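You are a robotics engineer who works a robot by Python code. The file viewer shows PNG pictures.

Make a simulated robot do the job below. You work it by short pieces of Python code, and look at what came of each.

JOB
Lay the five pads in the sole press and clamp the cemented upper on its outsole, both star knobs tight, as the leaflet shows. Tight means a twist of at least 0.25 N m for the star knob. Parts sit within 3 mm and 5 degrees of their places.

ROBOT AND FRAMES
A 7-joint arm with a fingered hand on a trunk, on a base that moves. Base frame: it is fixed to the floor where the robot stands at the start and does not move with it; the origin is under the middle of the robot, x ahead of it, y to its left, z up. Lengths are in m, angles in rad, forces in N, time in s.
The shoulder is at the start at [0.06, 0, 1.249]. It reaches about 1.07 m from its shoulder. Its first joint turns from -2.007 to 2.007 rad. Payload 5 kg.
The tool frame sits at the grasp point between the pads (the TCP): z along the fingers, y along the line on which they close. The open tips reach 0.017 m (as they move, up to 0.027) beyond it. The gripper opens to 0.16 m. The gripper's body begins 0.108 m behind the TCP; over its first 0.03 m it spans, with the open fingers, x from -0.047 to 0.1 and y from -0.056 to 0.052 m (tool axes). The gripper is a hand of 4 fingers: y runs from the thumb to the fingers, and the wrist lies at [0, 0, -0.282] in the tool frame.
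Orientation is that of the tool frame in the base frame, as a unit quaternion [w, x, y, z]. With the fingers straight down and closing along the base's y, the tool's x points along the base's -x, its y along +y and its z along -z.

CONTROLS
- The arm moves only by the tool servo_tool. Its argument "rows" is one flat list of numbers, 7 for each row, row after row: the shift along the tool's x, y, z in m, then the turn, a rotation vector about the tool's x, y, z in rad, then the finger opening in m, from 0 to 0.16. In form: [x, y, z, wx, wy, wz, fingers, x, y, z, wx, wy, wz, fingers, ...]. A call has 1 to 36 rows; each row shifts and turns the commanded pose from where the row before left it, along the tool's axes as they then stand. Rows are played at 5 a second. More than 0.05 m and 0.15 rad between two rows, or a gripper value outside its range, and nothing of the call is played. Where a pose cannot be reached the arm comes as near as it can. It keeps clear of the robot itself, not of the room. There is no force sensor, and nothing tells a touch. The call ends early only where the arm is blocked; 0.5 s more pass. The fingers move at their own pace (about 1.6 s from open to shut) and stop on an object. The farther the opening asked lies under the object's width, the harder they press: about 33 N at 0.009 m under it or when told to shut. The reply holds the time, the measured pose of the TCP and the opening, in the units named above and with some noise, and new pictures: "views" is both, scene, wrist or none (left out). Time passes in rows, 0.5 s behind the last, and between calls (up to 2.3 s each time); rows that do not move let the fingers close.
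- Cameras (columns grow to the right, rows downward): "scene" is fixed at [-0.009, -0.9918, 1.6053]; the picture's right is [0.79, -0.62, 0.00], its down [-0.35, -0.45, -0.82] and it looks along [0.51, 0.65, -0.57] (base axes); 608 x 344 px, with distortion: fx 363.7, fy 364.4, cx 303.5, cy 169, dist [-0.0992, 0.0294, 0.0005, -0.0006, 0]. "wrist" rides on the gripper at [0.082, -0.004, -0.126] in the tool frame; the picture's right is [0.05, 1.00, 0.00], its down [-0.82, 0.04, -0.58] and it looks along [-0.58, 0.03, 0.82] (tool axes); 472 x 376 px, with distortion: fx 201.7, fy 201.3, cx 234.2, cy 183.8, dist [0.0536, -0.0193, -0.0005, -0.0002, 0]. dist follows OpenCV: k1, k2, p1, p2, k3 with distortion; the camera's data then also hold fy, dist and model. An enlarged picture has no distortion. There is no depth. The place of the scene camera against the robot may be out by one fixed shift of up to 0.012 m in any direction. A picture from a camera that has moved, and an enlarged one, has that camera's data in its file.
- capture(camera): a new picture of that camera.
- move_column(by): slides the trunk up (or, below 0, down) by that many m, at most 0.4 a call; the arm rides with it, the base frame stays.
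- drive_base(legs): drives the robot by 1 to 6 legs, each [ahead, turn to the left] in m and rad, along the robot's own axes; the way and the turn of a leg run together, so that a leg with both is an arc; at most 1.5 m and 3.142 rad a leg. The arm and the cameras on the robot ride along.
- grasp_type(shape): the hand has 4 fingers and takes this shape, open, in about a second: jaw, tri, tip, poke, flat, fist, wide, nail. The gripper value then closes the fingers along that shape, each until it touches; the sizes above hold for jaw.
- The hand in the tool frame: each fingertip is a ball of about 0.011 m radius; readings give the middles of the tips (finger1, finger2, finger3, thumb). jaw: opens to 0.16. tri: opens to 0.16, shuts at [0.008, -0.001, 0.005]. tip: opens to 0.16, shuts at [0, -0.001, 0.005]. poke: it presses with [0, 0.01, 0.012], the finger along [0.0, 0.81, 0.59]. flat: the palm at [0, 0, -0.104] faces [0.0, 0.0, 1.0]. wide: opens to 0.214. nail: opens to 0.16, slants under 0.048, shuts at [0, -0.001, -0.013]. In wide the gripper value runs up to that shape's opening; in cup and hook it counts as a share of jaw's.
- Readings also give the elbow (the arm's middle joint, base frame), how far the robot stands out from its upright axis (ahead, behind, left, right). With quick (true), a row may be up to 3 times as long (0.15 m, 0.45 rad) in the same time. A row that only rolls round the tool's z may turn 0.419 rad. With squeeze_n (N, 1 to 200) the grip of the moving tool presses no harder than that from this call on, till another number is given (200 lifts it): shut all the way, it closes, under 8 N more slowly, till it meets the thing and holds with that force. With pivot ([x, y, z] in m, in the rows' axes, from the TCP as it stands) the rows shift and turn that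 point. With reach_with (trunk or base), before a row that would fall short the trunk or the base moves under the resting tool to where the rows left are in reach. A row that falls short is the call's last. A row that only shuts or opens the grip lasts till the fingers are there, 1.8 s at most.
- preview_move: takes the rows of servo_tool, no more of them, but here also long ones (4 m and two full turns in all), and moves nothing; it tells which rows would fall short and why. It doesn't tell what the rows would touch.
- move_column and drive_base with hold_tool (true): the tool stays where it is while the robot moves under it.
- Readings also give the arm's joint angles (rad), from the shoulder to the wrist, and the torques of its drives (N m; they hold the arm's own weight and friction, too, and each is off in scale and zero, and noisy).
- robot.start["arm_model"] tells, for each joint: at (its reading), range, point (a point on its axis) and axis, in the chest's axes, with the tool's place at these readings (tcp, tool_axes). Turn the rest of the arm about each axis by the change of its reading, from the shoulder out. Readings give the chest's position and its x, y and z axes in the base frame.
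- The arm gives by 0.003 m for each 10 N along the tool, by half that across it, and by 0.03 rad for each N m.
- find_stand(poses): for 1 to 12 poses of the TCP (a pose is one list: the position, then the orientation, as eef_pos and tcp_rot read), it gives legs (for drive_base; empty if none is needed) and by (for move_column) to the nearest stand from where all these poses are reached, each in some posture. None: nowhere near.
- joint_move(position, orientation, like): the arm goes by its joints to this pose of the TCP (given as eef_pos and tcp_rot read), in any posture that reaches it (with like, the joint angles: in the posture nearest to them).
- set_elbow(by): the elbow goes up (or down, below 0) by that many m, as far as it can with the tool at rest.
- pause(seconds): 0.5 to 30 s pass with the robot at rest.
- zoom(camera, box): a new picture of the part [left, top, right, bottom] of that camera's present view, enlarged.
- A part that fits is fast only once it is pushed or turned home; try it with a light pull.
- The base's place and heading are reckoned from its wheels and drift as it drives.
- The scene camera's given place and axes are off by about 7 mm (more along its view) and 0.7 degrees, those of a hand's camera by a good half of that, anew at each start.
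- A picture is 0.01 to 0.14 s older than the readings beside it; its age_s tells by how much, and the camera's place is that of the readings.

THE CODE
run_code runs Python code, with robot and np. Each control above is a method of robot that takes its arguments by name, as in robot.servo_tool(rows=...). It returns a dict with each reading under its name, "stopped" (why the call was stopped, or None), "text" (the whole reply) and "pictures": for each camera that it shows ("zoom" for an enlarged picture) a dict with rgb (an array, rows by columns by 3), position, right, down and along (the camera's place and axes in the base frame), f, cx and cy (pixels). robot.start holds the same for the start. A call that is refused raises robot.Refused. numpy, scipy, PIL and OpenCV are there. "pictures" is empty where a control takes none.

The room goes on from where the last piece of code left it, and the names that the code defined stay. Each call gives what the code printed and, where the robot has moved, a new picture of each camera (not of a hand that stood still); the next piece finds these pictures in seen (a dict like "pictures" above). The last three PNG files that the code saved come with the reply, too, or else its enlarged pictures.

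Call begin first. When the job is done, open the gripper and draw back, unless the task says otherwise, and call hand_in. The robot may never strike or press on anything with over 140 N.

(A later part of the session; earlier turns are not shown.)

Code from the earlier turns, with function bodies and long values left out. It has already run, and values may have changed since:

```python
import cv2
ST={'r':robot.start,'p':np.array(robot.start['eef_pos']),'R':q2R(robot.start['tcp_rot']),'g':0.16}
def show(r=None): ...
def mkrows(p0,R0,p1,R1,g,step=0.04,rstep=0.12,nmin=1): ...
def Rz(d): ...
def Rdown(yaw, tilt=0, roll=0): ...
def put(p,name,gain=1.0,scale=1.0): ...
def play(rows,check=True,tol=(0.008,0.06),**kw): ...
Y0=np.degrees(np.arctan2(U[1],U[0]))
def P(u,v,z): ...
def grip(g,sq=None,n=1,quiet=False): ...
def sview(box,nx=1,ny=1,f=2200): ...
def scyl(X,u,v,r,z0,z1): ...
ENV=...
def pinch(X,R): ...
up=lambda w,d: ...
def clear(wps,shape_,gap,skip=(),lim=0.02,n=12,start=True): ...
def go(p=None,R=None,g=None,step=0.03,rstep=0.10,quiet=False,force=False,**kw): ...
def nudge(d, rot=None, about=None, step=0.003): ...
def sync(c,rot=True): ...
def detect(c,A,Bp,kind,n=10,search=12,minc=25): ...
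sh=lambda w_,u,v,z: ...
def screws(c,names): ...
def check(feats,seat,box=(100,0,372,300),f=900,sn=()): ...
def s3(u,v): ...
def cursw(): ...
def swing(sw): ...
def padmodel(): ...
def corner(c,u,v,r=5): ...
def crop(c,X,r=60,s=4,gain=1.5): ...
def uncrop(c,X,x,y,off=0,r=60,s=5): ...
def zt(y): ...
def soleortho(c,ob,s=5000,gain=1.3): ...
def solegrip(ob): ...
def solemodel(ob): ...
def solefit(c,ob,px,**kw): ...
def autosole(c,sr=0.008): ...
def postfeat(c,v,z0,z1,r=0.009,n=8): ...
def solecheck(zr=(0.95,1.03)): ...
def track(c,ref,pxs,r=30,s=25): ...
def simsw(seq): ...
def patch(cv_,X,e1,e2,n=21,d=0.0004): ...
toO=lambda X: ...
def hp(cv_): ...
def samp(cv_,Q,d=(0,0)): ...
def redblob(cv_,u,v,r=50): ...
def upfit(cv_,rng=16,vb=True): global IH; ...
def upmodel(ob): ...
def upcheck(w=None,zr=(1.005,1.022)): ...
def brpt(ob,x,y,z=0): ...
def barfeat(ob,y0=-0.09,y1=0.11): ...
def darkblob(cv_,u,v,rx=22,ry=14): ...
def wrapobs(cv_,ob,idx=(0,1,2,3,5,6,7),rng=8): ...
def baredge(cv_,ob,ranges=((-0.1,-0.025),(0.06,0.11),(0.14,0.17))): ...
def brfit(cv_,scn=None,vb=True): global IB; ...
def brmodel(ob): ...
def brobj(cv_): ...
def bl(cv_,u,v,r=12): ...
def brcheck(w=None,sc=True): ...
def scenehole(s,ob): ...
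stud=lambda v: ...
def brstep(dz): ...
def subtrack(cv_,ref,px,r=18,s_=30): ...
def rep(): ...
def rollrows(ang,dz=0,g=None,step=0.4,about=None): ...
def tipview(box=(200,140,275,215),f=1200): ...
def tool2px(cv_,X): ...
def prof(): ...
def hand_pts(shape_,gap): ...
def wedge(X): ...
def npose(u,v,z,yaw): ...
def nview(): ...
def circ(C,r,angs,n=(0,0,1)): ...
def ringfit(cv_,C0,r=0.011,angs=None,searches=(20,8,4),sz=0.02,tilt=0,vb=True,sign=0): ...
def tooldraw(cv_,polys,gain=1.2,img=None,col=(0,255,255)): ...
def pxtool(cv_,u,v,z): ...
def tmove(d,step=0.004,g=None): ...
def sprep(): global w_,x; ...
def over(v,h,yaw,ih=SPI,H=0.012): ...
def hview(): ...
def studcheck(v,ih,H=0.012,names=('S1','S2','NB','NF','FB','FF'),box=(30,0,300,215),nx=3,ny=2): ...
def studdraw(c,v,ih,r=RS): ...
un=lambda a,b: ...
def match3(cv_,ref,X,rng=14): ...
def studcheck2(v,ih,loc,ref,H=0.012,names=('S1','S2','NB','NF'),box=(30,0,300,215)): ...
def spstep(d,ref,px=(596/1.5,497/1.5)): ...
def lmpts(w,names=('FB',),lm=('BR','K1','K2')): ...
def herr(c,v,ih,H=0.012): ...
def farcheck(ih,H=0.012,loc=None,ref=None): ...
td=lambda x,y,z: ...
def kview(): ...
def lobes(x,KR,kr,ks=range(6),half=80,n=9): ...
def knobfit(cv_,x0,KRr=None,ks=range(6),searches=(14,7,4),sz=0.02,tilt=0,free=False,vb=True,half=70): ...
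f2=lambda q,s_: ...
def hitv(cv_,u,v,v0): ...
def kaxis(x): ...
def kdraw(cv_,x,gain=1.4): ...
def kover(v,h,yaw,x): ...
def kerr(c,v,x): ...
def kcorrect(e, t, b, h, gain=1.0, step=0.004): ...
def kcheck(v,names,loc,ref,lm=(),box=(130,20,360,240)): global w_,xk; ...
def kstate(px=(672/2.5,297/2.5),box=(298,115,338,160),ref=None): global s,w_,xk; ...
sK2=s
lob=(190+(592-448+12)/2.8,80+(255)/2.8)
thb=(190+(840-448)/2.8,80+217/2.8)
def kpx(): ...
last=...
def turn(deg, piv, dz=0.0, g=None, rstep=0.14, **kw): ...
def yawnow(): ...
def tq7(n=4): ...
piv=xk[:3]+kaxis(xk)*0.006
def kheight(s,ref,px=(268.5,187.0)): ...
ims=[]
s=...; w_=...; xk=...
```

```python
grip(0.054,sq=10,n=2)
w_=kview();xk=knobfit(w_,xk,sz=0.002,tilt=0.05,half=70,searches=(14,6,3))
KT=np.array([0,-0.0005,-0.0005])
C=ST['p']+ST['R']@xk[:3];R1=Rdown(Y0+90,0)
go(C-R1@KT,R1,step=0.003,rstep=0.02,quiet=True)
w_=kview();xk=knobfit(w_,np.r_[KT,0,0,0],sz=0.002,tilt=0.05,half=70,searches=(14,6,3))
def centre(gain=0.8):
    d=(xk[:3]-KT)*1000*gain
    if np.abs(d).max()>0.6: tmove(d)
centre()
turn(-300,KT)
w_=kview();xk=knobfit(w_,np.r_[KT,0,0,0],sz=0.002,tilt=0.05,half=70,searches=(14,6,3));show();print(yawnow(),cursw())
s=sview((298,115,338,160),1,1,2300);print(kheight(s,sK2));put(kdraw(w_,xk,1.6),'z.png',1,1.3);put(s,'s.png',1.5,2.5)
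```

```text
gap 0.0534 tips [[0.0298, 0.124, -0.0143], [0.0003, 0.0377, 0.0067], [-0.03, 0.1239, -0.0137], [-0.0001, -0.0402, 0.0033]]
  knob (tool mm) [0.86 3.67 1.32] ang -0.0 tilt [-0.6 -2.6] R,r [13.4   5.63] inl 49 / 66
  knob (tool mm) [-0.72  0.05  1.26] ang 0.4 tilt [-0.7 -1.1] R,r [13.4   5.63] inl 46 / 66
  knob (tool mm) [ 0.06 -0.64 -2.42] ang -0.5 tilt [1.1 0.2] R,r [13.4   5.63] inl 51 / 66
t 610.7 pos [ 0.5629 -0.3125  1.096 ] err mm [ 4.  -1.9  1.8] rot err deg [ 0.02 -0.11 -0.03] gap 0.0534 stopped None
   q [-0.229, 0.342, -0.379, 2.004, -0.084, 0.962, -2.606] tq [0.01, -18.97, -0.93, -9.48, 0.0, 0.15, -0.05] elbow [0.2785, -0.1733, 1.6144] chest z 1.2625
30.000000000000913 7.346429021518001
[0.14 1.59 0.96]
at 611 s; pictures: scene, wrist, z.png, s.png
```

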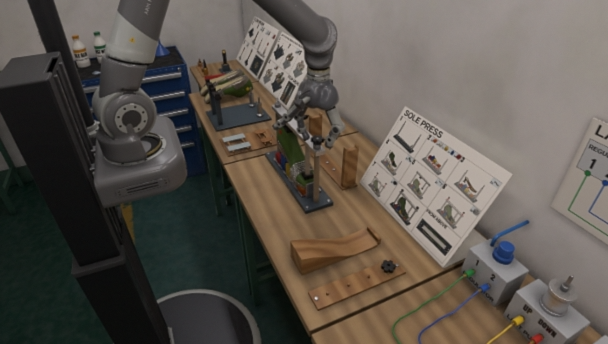

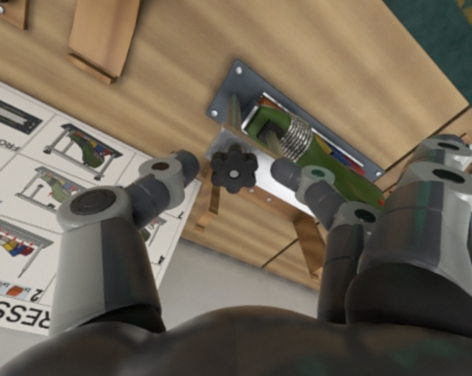

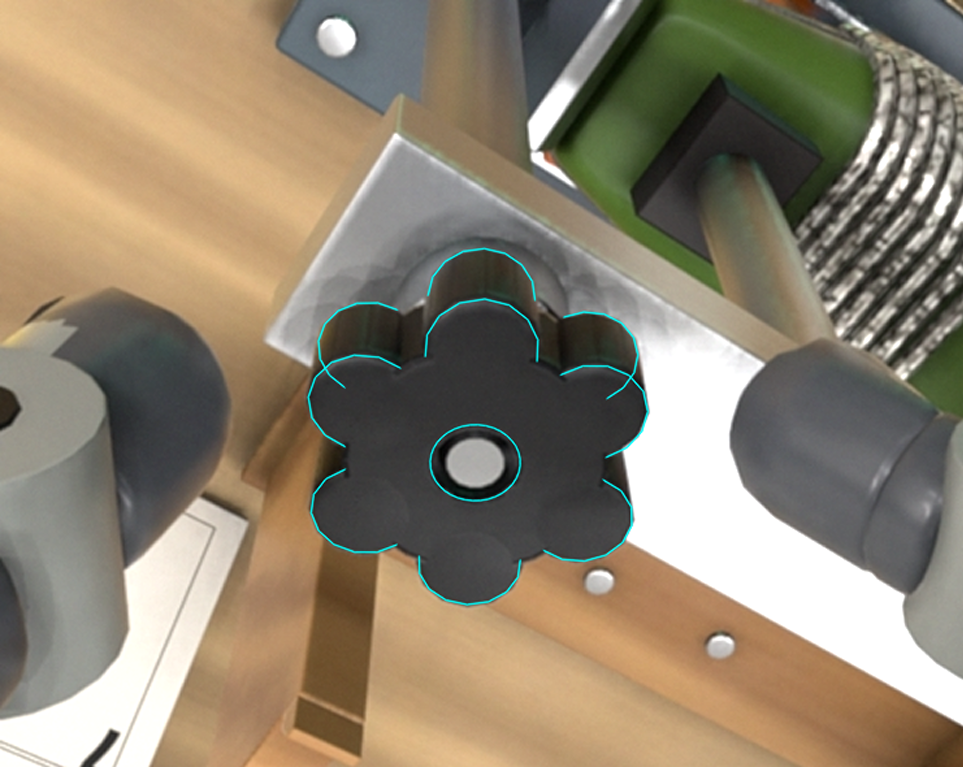

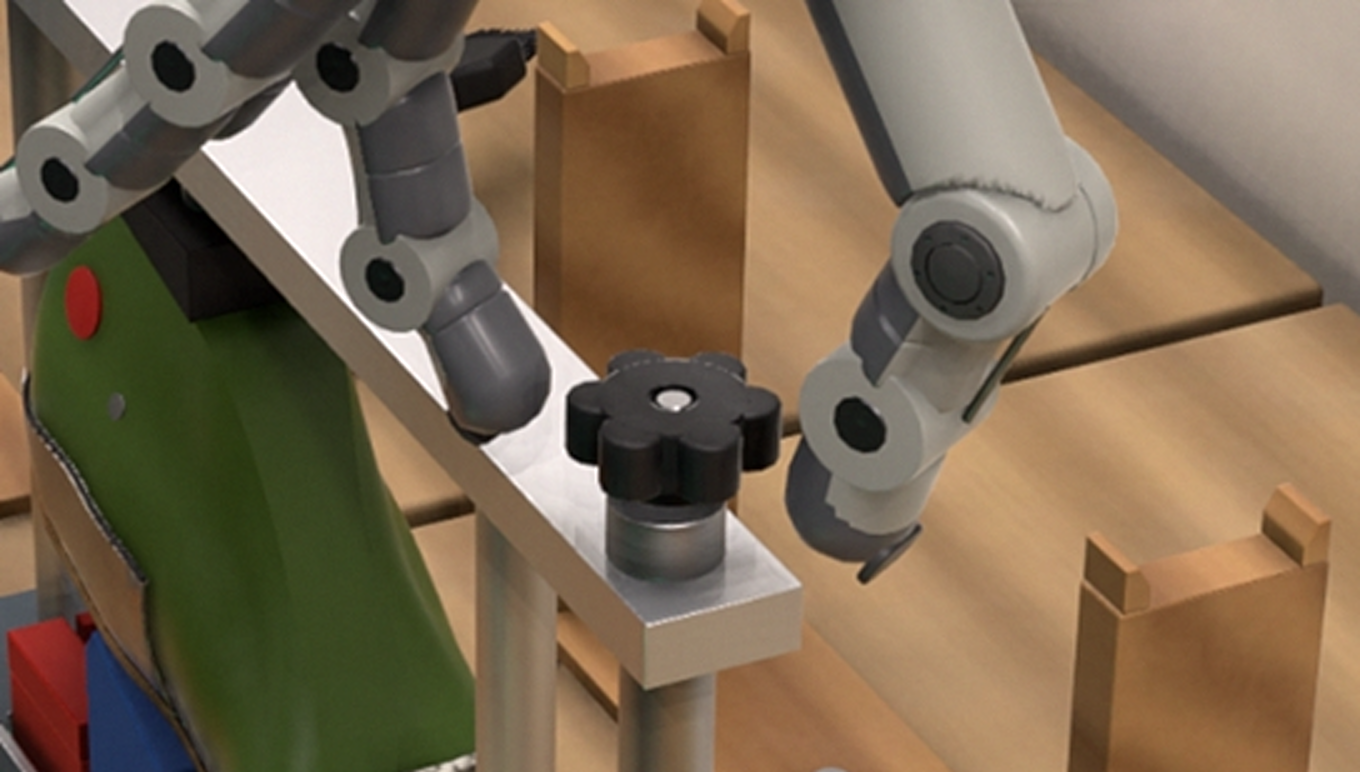

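```python
def kfit(vb=False,tilt=0.02):
    global w_,xk
    w_=kview();xk=knobfit(w_,np.r_[xk[:4],0,0],sz=0.001,tilt=tilt,half=55,searches=(16,8,4,3),vb=vb);return xk
def stroke(total,step=30,stop=0.17,dz=-0.001/360,sref=None,box=(298,115,338,160),px=(268.5,187.0)):
    done=0;piv=np.r_[xk[:2],0.005]
    while done<total-1e-6:
        turn(step,piv,dz=dz*step);done+=step;tq=ST['r']['joint torques'];kfit()
        msg=''
        if sref is not None and done%60==0: msg=kheight(sview(box,1,1,2300),sref,px)
        print(done,'yaw',round(yawnow()),'gap',ST['r']['finger_gap'],'tq567',tq[4:],'knob',np.round(xk[:3]*1000,1),'ang %.1f'%np.degrees(xk[3]),'q7',ST['r']['joint angles'][6],msg)
        if abs(tq[6])>stop or abs(np.degrees(xk[3]))>4: return done,True
    return done,False
grip(0.0,sq=10,n=3);kfit(True);print(ST['r']['joint torques'])
print(stroke(300,sref=sK2));put(kdraw(w_,xk,1.6),'z.png',1,1.3)
```

```text
gap 0.0279 tips [[0.0297, 0.104, 0.0004], [-0.0001, 0.0238, 0.0058], [-0.0299, 0.1041, -0.0001], [0.0006, -0.0267, 0.0037]]
  knob (tool mm) [-0.42 -0.17 -2.01] ang -0.7 tilt [0.5 0.6] R,r [13.4   5.63] inl 56 / 66
[-0.07, -19.32, -1.61, -9.38, 0.18, 0.52, 0.02]
30 yaw 0 gap 0.028 tq567 [0.34, 0.26, 0.03] knob [-0.1 -0.1 -2.1] ang -0.1 q7 -2.136 
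60 yaw 330 gap 0.0278 tq567 [0.34, 0.87, 0.04] knob [-0.3  0.1 -2. ] ang -0.1 q7 -1.66 [-68.34 -12.56   0.18]
90 yaw 300 gap 0.0277 tq567 [0.62, 0.65, 0.08] knob [-0.2  0.3 -1.9] ang 0.5 q7 -1.206 
120 yaw 270 gap 0.0271 tq567 [1.01, 0.46, 0.05] knob [-1.8  0.3  0.7] ang 0.0 q7 -0.761 [-0.2   2.57  0.94]
150 yaw 240 gap 0.027 tq567 [0.9, 0.42, 0.05] knob [-1.6  0.6  0.5] ang -1.2 q7 -0.325 
180 yaw 210 gap 0.0271 tq567 [0.99, 0.41, 0.04] knob [-0.9  0.9 -0.7] ang -0.6 q7 0.08 [-0.46  2.8   0.94]
210 yaw 180 gap 0.0278 tq567 [0.7, 0.06, 0.06] knob [-0.2  0.9 -1.6] ang -0.2 q7 0.461 
240 yaw 150 gap 0.0283 tq567 [0.5, 0.27, 0.0] knob [-0.7  1.5 -0.9] ang 1.6 q7 0.857 [-14.37  -7.35   0.3 ]
270 yaw 120 gap 0.0285 tq567 [0.55, 0.29, 0.03] knob [-0.2  1.2 -0.8] ang 0.8 q7 1.248 
300 yaw 90 gap 0.0278 tq567 [0.06, 0.23, 0.02] knob [-0.   1.  -0.6] ang 0.8 q7 1.658 [-0.27  3.64  0.94]
(300, False)
at 625 s; pictures: scene, wrist, z.png
```

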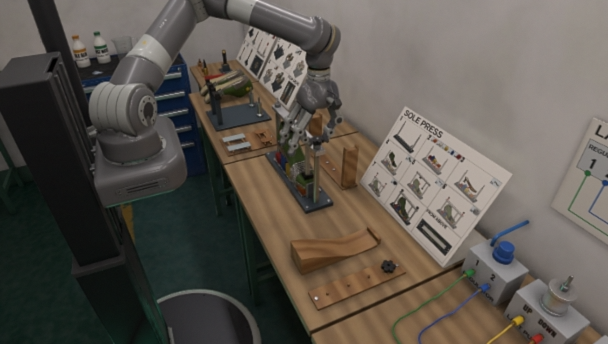

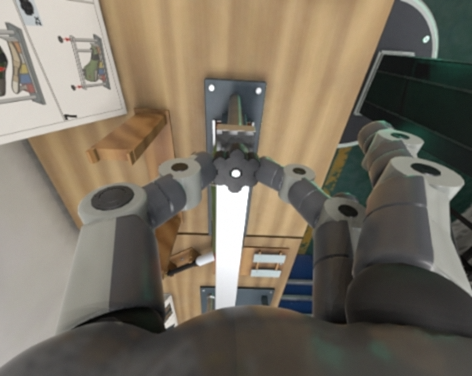

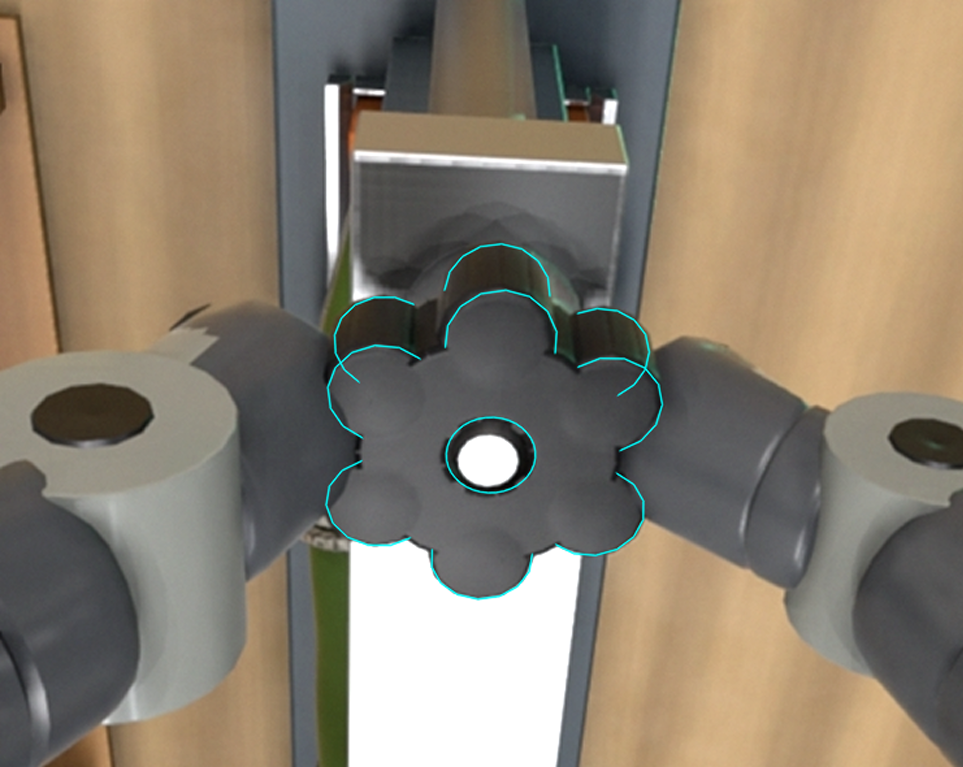

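```python
def rewind(deg,ang=0):
    global xk
    grip(0.054,n=2,quiet=True)
    w_=kview();xk=knobfit(w_,np.r_[xk[:4],0,0],sz=0.002,tilt=0.02,half=70,searches=(16,8,4,3),vb=False);a=np.degrees(xk[3])
    # turn so that the valleys face the tips again
    turn(-deg+a,np.r_[xk[:2],0])
    w_=kview();xk=knobfit(w_,np.r_[xk[:3],0,0,0],sz=0.002,tilt=0.02,half=70,searches=(16,8,4,3));centre();print('  yaw',round(yawnow(),1),'q',ST['r']['joint angles'])
KT=np.array([0,0.0005,-0.001])
rewind(300);xk[:3]=KT
grip(0.0,sq=10,n=3,quiet=True);kfit(True);print(ST['r']['joint torques'])
print(stroke(300,sref=sK2));put(kdraw(w_,xk,1.6),'z.png',1,1.3);s=sview((298,115,338,160),1,1,2300);put(s,'s.png',1.5,2.5)
```

```text
knob (tool mm) [-0.6   0.25 -0.97] ang -0.2 tilt [ 0.6 -0.3] R,r [13.4   5.63] inl 48 / 66
  yaw 29.6 q [-0.232, 0.34, -0.382, 2.005, -0.086, 0.956, -2.595]
  knob (tool mm) [-1.05  0.26 -0.87] ang -0.5 tilt [0.7 0.4] R,r [13.4   5.63] inl 50 / 66
[0.47, -18.62, -1.7, -9.79, -0.14, 0.17, -0.01]
30 yaw 360 gap 0.0293 tq567 [0.03, -0.54, 0.12] knob [-0.6  0.6 -0.8] ang -1.5 q7 -2.115 
60 yaw 330 gap 0.0293 tq567 [0.19, -0.2, 0.11] knob [-0.7  0.6 -0.5] ang -1.1 q7 -1.653 [8.06 6.58 0.13]
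90 yaw 300 gap 0.0292 tq567 [-0.7, -0.67, -0.01] knob [-0.4  0.9 -0.6] ang -0.6 q7 -1.194 
120 yaw 270 gap 0.0292 tq567 [-0.46, -0.26, 0.09] knob [-1.8  0.9  1.9] ang -1.0 q7 -0.742 [-0.23  4.49  0.93]
150 yaw 240 gap 0.0286 tq567 [-0.52, -0.44, 0.05] knob [-1.6  0.3  2. ] ang -2.0 q7 -0.325 
180 yaw 210 gap 0.0286 tq567 [0.05, 0.05, -0.05] knob [-1.1 -0.2  1.1] ang -1.0 q7 0.075 [-0.85  4.69  0.93]
210 yaw 180 gap 0.028 tq567 [0.22, 0.05, 0.08] knob [-0.5  0.1  0.1] ang -1.1 q7 0.468 
240 yaw 150 gap 0.0283 tq567 [-0.03, -0.16, -0.01] knob [-0.6  0.2  0.4] ang 0.0 q7 0.867 [ 1.15 -1.63  0.4 ]
270 yaw 120 gap 0.0285 tq567 [-0.29, -0.3, -0.01] knob [-0.8  0.   0.7] ang 0.1 q7 1.255 
300 yaw 90 gap 0.0292 tq567 [-0.5, -0.52, 0.02] knob [-1.1  0.3  1.4] ang 0.1 q7 1.662 [-0.12  5.59  0.94]
(300, False)
at 650 s; pictures: scene, wrist, z.png, s.png
```

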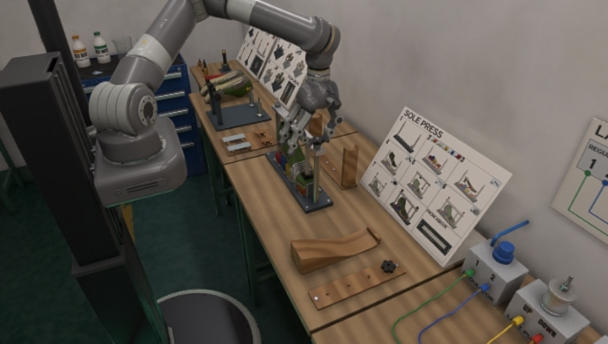

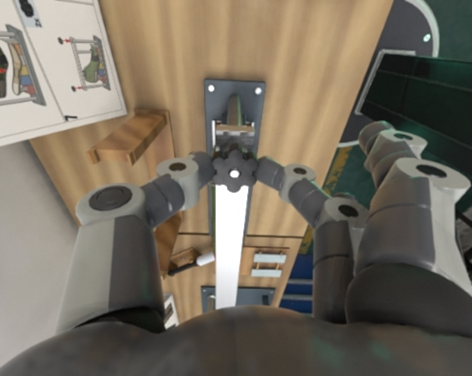

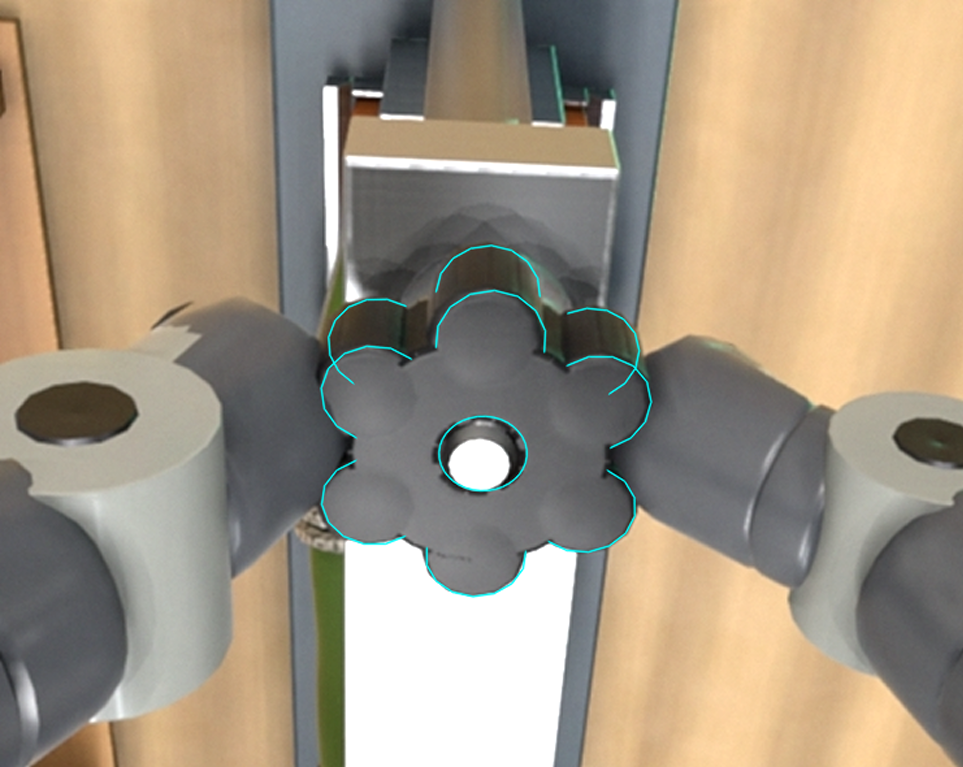

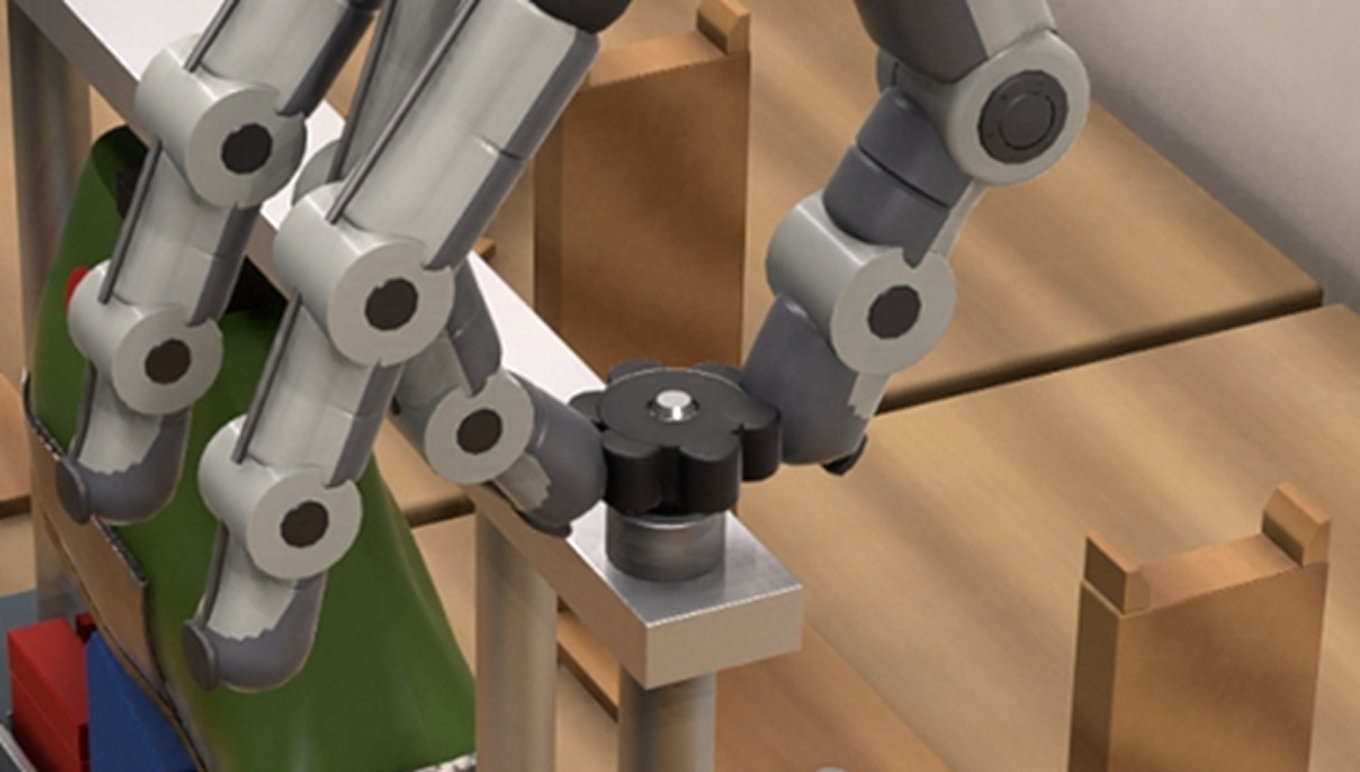

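```python
rewind(300);xk[:3]=KT
grip(0.0,sq=10,n=3,quiet=True);kfit(True);print(ST['r']['joint torques'])
print(stroke(300,step=20,sref=sK2,dz=-0.0012/360));put(kdraw(w_,xk,1.6),'z.png',1,1.3);s=sview((298,115,338,160),1,1,2300);put(s,'s.png',1.5,2.5)
```

```text
knob (tool mm) [ 0.36  0.97 -0.31] ang 0.5 tilt [ 0.8 -0.2] R,r [13.4   5.63] inl 49 / 66
  yaw 30.0 q [-0.199, 0.34, -0.347, 2.002, -0.096, 0.958, -2.599]
  knob (tool mm) [-0.46  0.66  0.14] ang 0.1 tilt [0.3 0.3] R,r [13.4   5.63] inl 52 / 66
[1.0, -19.79, -2.18, -9.94, -0.08, -0.03, -0.03]
20 yaw 10 gap 0.0303 tq567 [0.05, -0.13, 0.0] knob [-0.3  0.7  0.4] ang -0.4 q7 -2.297 
40 yaw 350 gap 0.0302 tq567 [0.19, 0.58, 0.02] knob [-0.6  0.5  0.7] ang -0.5 q7 -1.965 
60 yaw 330 gap 0.0299 tq567 [0.17, 0.22, -0.01] knob [-0.7  0.6  1.1] ang -0.5 q7 -1.649 [ 14.32 -12.3    0.17]
80 yaw 310 gap 0.0293 tq567 [0.15, 0.38, -0.04] knob [-0.9  0.6  1.6] ang -0.1 q7 -1.353 
100 yaw 290 gap 0.0294 tq567 [0.27, 0.64, -0.01] knob [-0.9  0.7  1.4] ang 0.1 q7 -1.04 
120 yaw 270 gap 0.0293 tq567 [0.65, 1.09, 0.07] knob [-2.5  0.8  4.1] ang -0.4 q7 -0.738 [-0.54  6.45  0.94]
140 yaw 250 gap 0.0291 tq567 [0.71, 0.68, 0.0] knob [-2.5  0.8  4.1] ang -0.8 q7 -0.449 
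160 yaw 230 gap 0.0291 tq567 [0.47, 0.57, -0.03] knob [-1.4  0.8  2.5] ang -0.5 q7 -0.173 
180 yaw 210 gap 0.0291 tq567 [0.55, 0.33, 0.02] knob [-1.1  0.9  1.9] ang -1.0 q7 0.08 [-0.2   6.86  0.96]
200 yaw 190 gap 0.0291 tq567 [0.37, 0.29, -0.01] knob [-0.2  1.2  1. ] ang -0.1 q7 0.353 
220 yaw 170 gap 0.0291 tq567 [1.16, 0.35, -0.01] knob [-1.8  1.6  2.3] ang 0.9 q7 0.616 
240 yaw 150 gap 0.029 tq567 [0.37, 0.36, -0.05] knob [-0.9  1.6  2.3] ang 0.6 q7 0.864 [ 6.49 10.44  0.25]
260 yaw 130 gap 0.0292 tq567 [0.7, 0.63, 0.0] knob [-0.6  1.5  2.4] ang 0.2 q7 1.138 
280 yaw 110 gap 0.0294 tq567 [0.6, 0.26, -0.01] knob [-0.9  1.5  2.9] ang 0.3 q7 1.401 
300 yaw 90 gap 0.0288 tq567 [0.22, 0.07, 0.04] knob [-1.1  1.5  3.3] ang 0.4 q7 1.67 [-0.2   7.18  0.96]
(300, False)
at 676 s; pictures: scene, wrist, z.png, s.png
```

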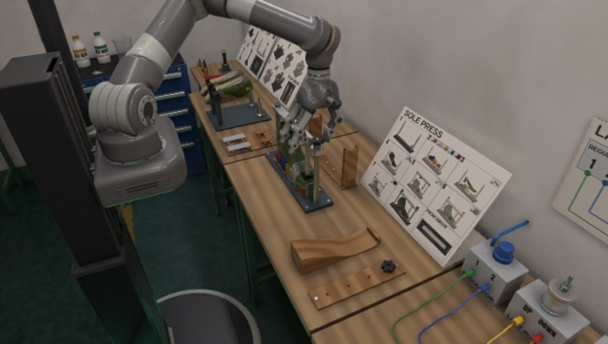

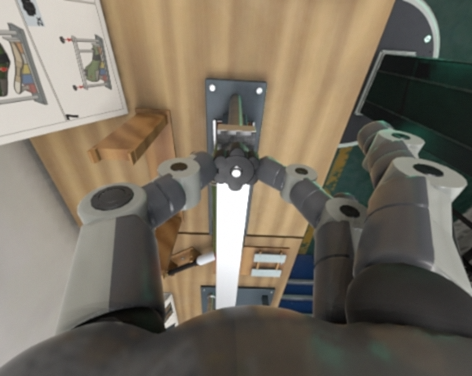

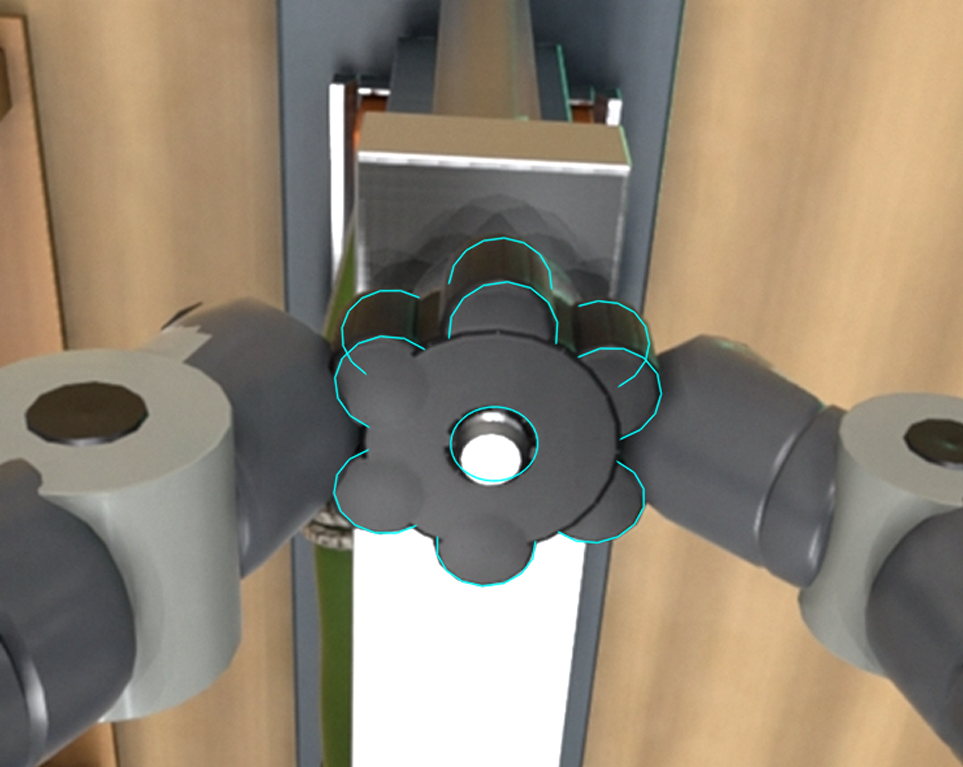

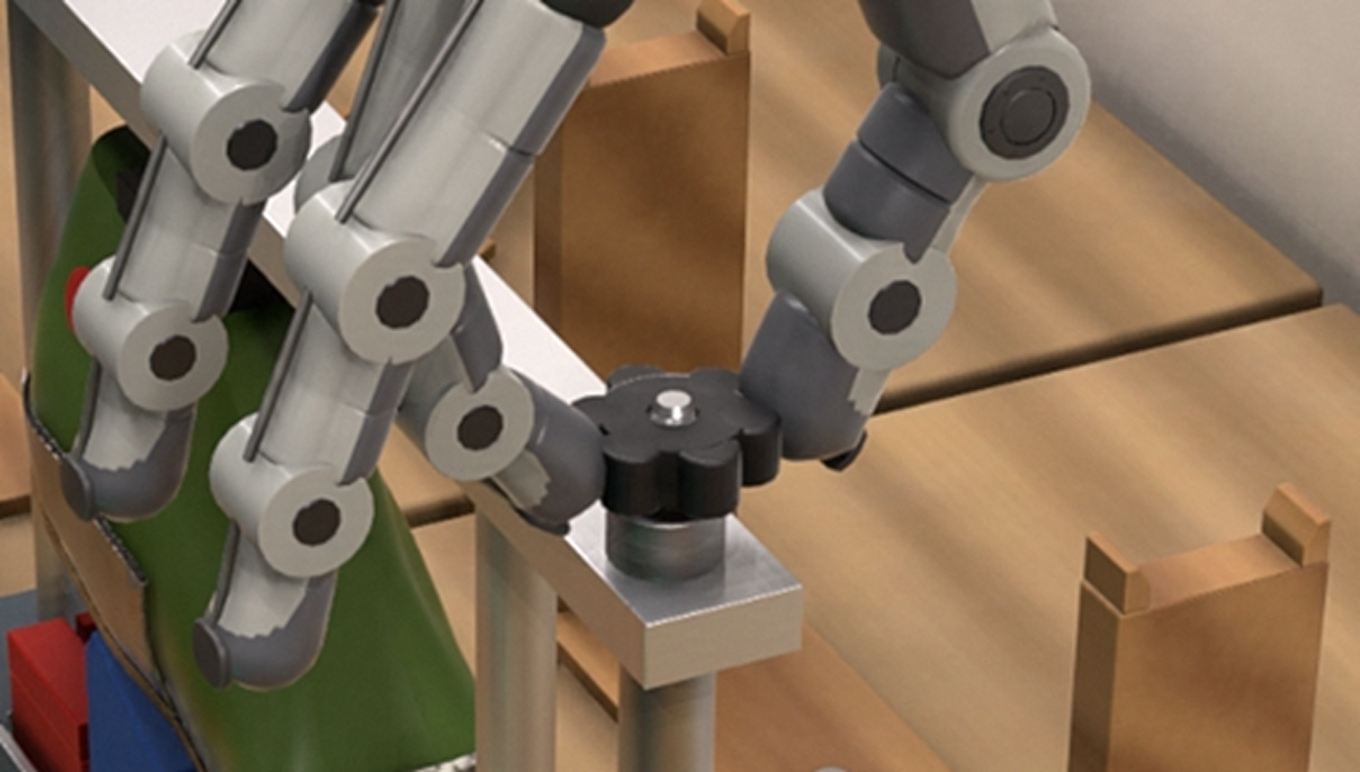

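```python
KT=np.array([0,0.0008,-0.002])
rewind(300);xk[:3]=KT
grip(0.0,sq=10,n=3,quiet=True);kfit(True);print(ST['r']['joint torques'])
print(stroke(300,step=20,sref=sK2,dz=-0.002/360));put(kdraw(w_,xk,1.6),'z.png',1,1.3);s=sview((298,115,338,160),1,1,2300);put(s,'s.png',1.5,2.5)
```

```text
knob (tool mm) [-0.59  1.7   1.25] ang -0.5 tilt [ 0.7 -0. ] R,r [13.4   5.63] inl 52 / 66
  yaw 29.8 q [-0.204, 0.344, -0.353, 2.004, -0.096, 0.955, -2.585]
  knob (tool mm) [ 0.15  0.81 -1.35] ang -0.4 tilt [ 0.7 -0.3] R,r [13.4   5.63] inl 47 / 66
[0.81, -19.34, -1.89, -10.1, -0.14, 0.03, -0.09]
20 yaw 10 gap 0.0283 tq567 [0.02, -0.06, 0.03] knob [-0.1  0.7 -0.9] ang -0.5 q7 -2.281 
40 yaw 350 gap 0.0282 tq567 [0.15, -0.04, 0.06] knob [-0.2  0.6 -0.8] ang -0.6 q7 -1.96 
60 yaw 330 gap 0.0282 tq567 [-0.08, -0.06, -0.02] knob [-0.5  0.9 -0.2] ang -0.6 q7 -1.658 [-14.19   5.99   0.49]
80 yaw 310 gap 0.0281 tq567 [-0.2, -0.11, -0.02] knob [-0.3  1.   0.1] ang 0.2 q7 -1.34 
100 yaw 290 gap 0.0276 tq567 [0.0, 0.12, 0.03] knob [-0.1  0.7 -0.3] ang 0.3 q7 -1.042 
120 yaw 270 gap 0.0276 tq567 [0.11, 0.42, 0.12] knob [-0.4  1.  -0.1] ang 0.5 q7 -0.737 [-0.65  8.06  0.96]
140 yaw 250 gap 0.0276 tq567 [0.02, 0.44, 0.06] knob [-1.9  0.9  2.3] ang -0.2 q7 -0.461 
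160 yaw 230 gap 0.0276 tq567 [0.22, 0.4, 0.08] knob [-0.1  1.1 -0.2] ang 1.0 q7 -0.176 
180 yaw 210 gap 0.0275 tq567 [0.14, 0.26, 0.0] knob [-0.3  0.9 -0.1] ang -0.6 q7 0.089 [-1.17  8.59  0.94]
200 yaw 190 gap 0.0275 tq567 [0.14, 1.04, 0.12] knob [ 0.3  1.2 -0.5] ang -0.2 q7 0.36 
220 yaw 170 gap 0.0275 tq567 [0.27, 0.33, 0.02] knob [-1.6  1.5  1.3] ang 0.9 q7 0.618 
240 yaw 150 gap 0.0274 tq567 [0.3, 0.41, 0.09] knob [-1.5  1.7  1.8] ang 1.6 q7 0.878 [3.69 0.45 0.38]
t 702.7 pos [ 0.5641 -0.3126  1.0935] err mm [ 5.  -2.3  6. ] rot err deg [-0.4  -0.43 -0.1 ] gap 0.0276 stopped None
   q [-0.946, 0.902, -1.422, 2.007, 0.59, 1.405, 1.143] tq [-0.46, -18.18, -11.1, -7.85, 0.45, 0.71, 0.08] elbow [0.3709, 0.0124, 1.4994] chest z 1.2644
STOPPED/SHORT time_s: 702.7
eef_pos: [0.5641, -0.3126, 1.0935]
tcp_rot: [0.001, 0.852, -0.524, 0.005]
finger_gap: 0.0276
shape: tip
fingertips: [[0.0301, 0.0949, 0.0042], [-0.0008, 0.0239, 0.0061], [-0.0305, 0.0951, 0.0054], [0.0002, -0.0244, 0.0029]]
joint angles: [-0.946, 0.902, -1.422, 2.007, 0.59, 1.405, 1.143]
joint torques: [-0.46, -18.18, -11.1, -7.85, 0.45, 0.71, 0.08]
elbow: [0.3709, 0.0124, 1.4994]
joints allow a turn about the tool's z of: [2.967, -5.061]
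trunk travel left (down, up): [-0.873, 0.117]
robot x, y, heading: [0.0528, -0.1447, -0.23]
stands out: [0.612, 0.302, 0.345, 0.345]
chest position: [0.056, -0.1443, 1.2644]
chest axes: [[0.9731, -0.2302, 0.0], [0.2302, 0.9731, 0.0002], [0.0, -0.0002, 1.0]]
Traceback (most recent call last):
  File "code174", line 4, in <module>
    print(stroke(300,step=20,sref=sK2,dz=-0.002/360));put(kdraw(w_,xk,1.6),'z.png',1,1.3);s=sview((298,115,338,160),1,1,2300);put(s,'s.png',1.5,2.5)
          ~~~~~~^^^^^^^^^^^^^^^^^^^^^^^^^^^^^^^^^^^^
  File "code171", line 7, in stroke
    turn(step,piv,dz=dz*step);done+=step;tq=ST['r']['joint torques'];kfit()
    ~~~~^^^^^^^^^^^^^^^^^^^^^
  File "code168", line 6, in turn
    return play(rows,**kw)
  File "code21", line 13, in play
    show(); print('STOPPED/SHORT',r['text']); ST['p'],ST['R']=p,R; raise RuntimeError('stopped')
                                                                   ^^^^^^^^^^^^^^^^^^^^^^^^^^^^^
RuntimeError: stopped
at 703 s; pictures: scene, wrist, 1854_zoom.png, 1857_zoom.png, 1858_zoom.png
```

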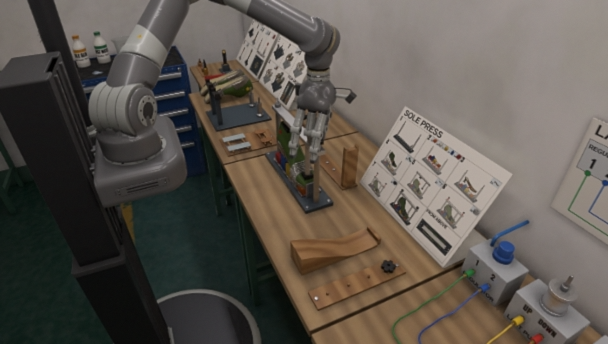

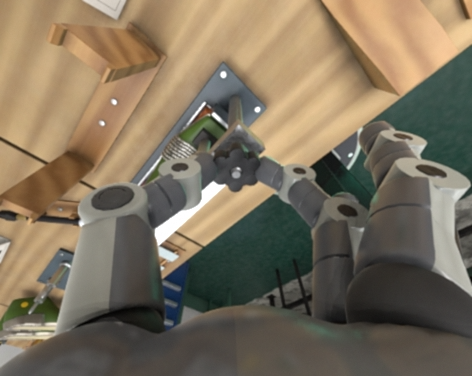

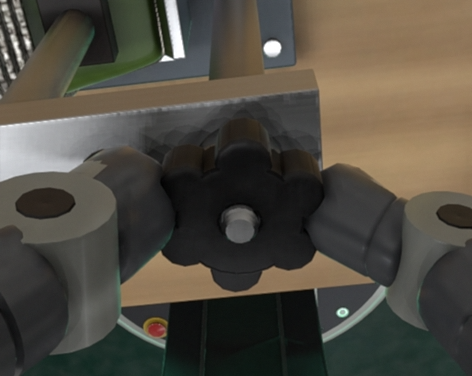

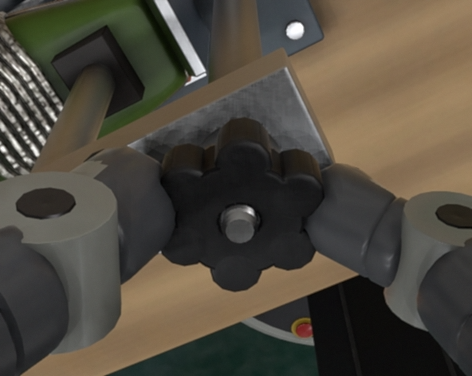

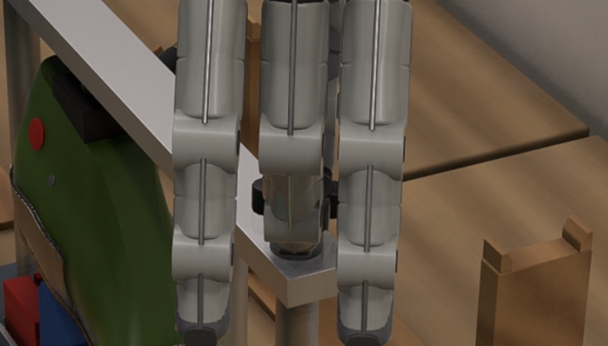

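```python
ST['R']=Rdown(Y0+round(yawnow()),0);print(yawnow())
kfit(True)
print(stroke(40,step=20,dz=-0.0012/360));s=sview((298,115,338,160),1,1,2300);print(kheight(s,sK2),'bar corner',subtrack(s,sK2,(648/2.5,625/2.5),10,6),'spacer',subtrack(s,sK2,(665/2.5,577/2.5),8,6),'dot',subtrack(s,sK2,(83/2.5,303/2.5),14,6));put(s['rgb'][110:290,180:360],'s.png',2.2,5)
```

```text
130.00000000000003
  knob (tool mm) [-0.01  1.25  0.49] ang 0.1 tilt [-0.6 -1.2] R,r [13.4   5.63] inl 47 / 66
20 yaw 110 gap 0.0278 tq567 [0.23, 0.56, 0.19] knob [-0.5  1.   0.9] ang -0.5 q7 1.401 
(20, True)
[12.29  6.34  0.75] bar corner [-0.15  1.5   0.96] spacer [3.44 1.77 0.98] dot [-0.85 -0.56  0.39]
at 704 s; pictures: scene, wrist, s.png
```

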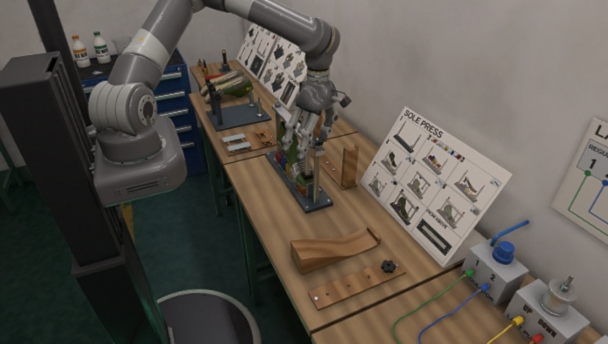

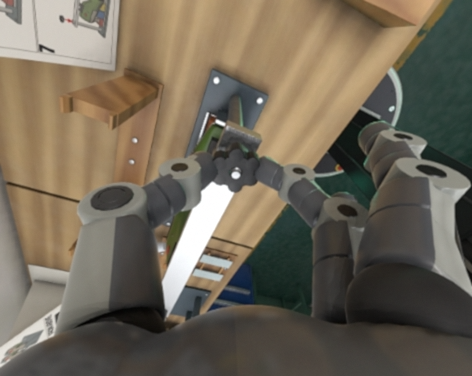

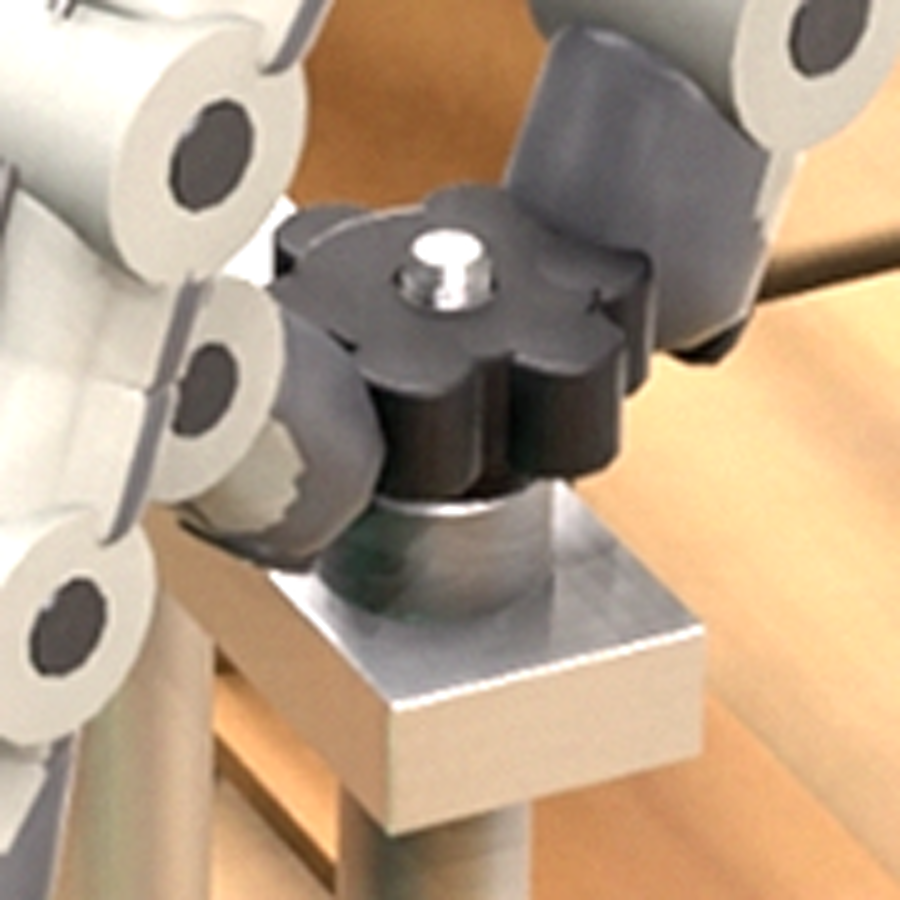

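```python
grip(0.054,n=2);ENV.pop('kn1');ENV['knN']=lambda X:scyl(X,0,-0.1552,0.019,1.077,1.098)
go(ST['p']+[0,0,0.06],step=0.015,quiet=True)
GK=pinch(P(0.0505,-0.4775,0.8567+0.0142),Rdown(Y0+150,0))
wps=[(P(0.0,-0.30,1.14),Rdown(Y0+150,0)),up(GK,0.12),up(GK,0.025),GK];simsw(wps);clear(wps,'tip',0.05,lim=0.03)
go(*wps[0],quiet=True);go(*wps[1],quiet=True);go(*wps[2],step=0.02,g=0.05)
w_=kview();xk=knobfit(w_,np.r_[0,0,0.027,0,0,0],sz=0.003,searches=(30,16,8,4,3));put(kdraw(w_,xk),'z.png',1,1.3)
```

```text
gap 0.0557 tips [[0.0298, 0.1241, -0.0141], [-0.0002, 0.0383, 0.0055], [-0.0302, 0.1248, -0.0141], [0.0001, -0.0404, 0.0044]]
   [  -0. -300. 1140.] [-0.55  0.73 -1.28  1.84  0.37  1.39  0.7 ] sw 42 margin [0.63 4.  ] q6 1.39
   [  50. -478.  996.] [ 0.03  1.1  -0.99  1.42  0.59  1.35  0.53] sw 48 margin [0.74 4.  ] q6 1.34
   [  50. -478.  901.] [ 0.07  1.24 -0.92  1.4   0.73  1.22  0.54] sw 49 margin [1.14 4.  ] q6 1.22
   [  50. -478.  876.] [ 0.08  1.28 -0.9   1.38  0.77  1.18  0.54] sw 50 margin [1.18 4.  ] q6 1.18
clear: {'table': (7.7, 'f1', 3, 1.0), 'board': (3.8, 'f2', 3, 1.0), 'kn2': (1.5, 'thumb', 3, 0.82)}
t 711.8 pos [ 0.5379 -0.6379  0.9014] err mm [-1.8  0.9  0.7] rot err deg [ 0.02 -0.26 -0.34] gap 0.049 stopped None
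   q [0.061, 1.239, -0.927, 1.414, 0.742, 1.218, 0.532] tq [-0.82, -29.0, -11.11, -5.75, 0.01, -0.06, -0.09] elbow [0.4626, -0.297, 1.3677] chest z 1.2644
   predicted [ 0.07  1.24 -0.92  1.4   0.73  1.22  0.54]
  knob (tool mm) [ 2.87 -2.02 27.  ] ang -0.4 tilt [0. 0.] R,r [13.4   5.63] inl 48 / 66
at 712 s; pictures: scene, wrist, z.png
```

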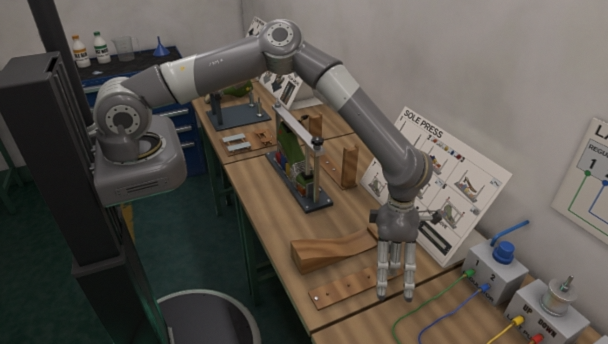

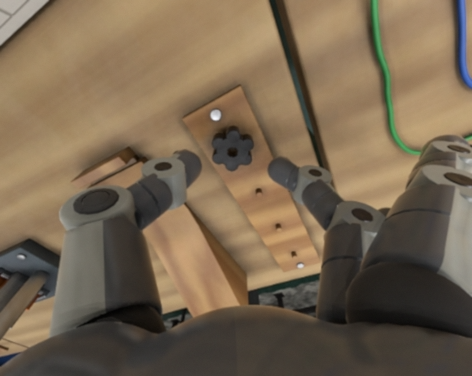

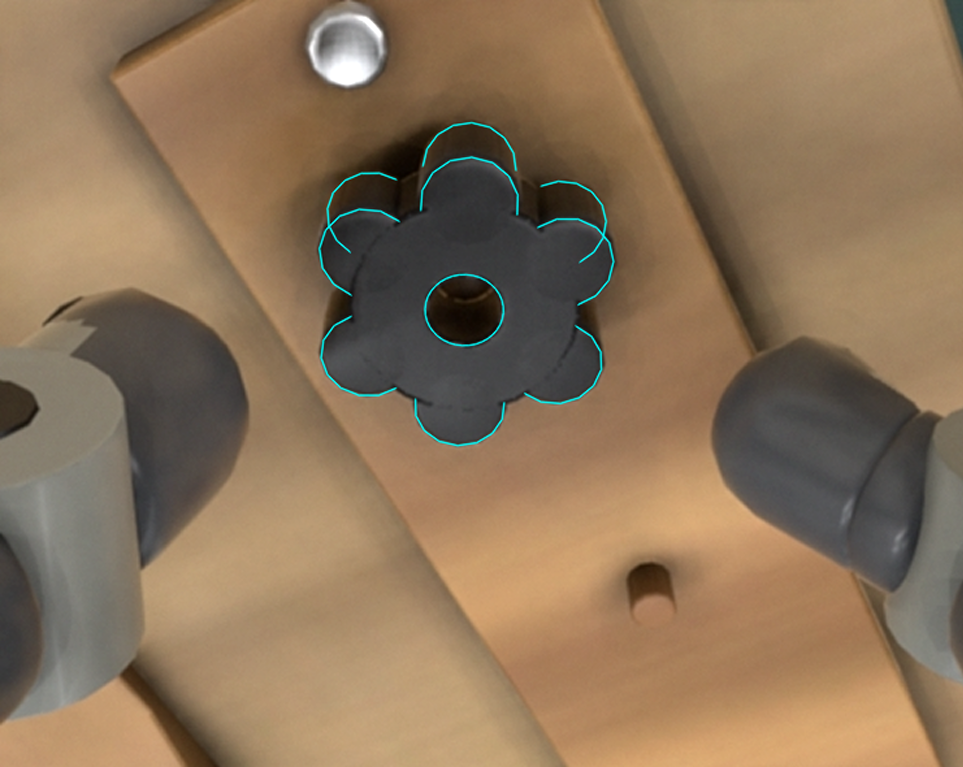

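```python
tmove((xk[0]*1000,xk[1]*1000,xk[2]*1000-4.0))
w_=kview();xk=knobfit(w_,np.r_[0,0,0.004,0,0,0],sz=0.002)
tmove((xk[0]*1000,xk[1]*1000,xk[2]*1000-1.7))
w_=kview();xk=knobfit(w_,np.r_[0,0,0.0017,0,0,0],sz=0.002);show()
assert np.hypot(xk[0],xk[1])<0.002 and xk[2]<0.003
r=play([[0,0,0,0,0,0,0.0]]*2,squeeze_n=10);print(r['finger_gap'])
r=play([[0,0,-0.004,0,0,0,0.0]]*3+[[0,0,-0.008,0,0,0,0.0]]*2);print(r['finger_gap'],r['fingertips'])
w_=kview();y0=(r['fingertips'][1][1]+r['fingertips'][3][1])/2+0.001
xk=knobfit(w_,np.r_[0,y0,0.002,0,0,0],sz=0.002,tilt=0.05,half=55,searches=(16,8,4,3))
put(kdraw(w_,xk,1.8),'z.png',1,1.3)
```

```text
knob (tool mm) [-1.1  -0.55  3.47] ang -0.6 tilt [0. 0.] R,r [13.4   5.63] inl 42 / 66
  knob (tool mm) [-0.09  0.3   2.12] ang -0.5 tilt [ 0. -0.] R,r [13.4   5.63] inl 46 / 66
t 713.9 pos [ 0.5415 -0.6388  0.8771] err mm [-1.2 -0.7  1.2] rot err deg [ 0.06 -0.15 -0.34] gap 0.049 stopped None
   q [0.073, 1.281, -0.904, 1.386, 0.771, 1.189, 0.546] tq [-0.52, -28.56, -10.9, -5.27, -0.11, 0.0, -0.01] elbow [0.4643, -0.2998, 1.3538] chest z 1.2643
0.0281
0.0281 [[0.0303, 0.0935, 0.0036], [0.0001, 0.024, 0.0059], [-0.0294, 0.1005, 0.004], [0.0003, -0.027, 0.0046]]
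  knob (tool mm) [-0.83  0.35  2.63] ang 0.2 tilt [-0.3 -1.3] R,r [13.4   5.63] inl 48 / 66
at 717 s; pictures: scene, wrist, z.png
```

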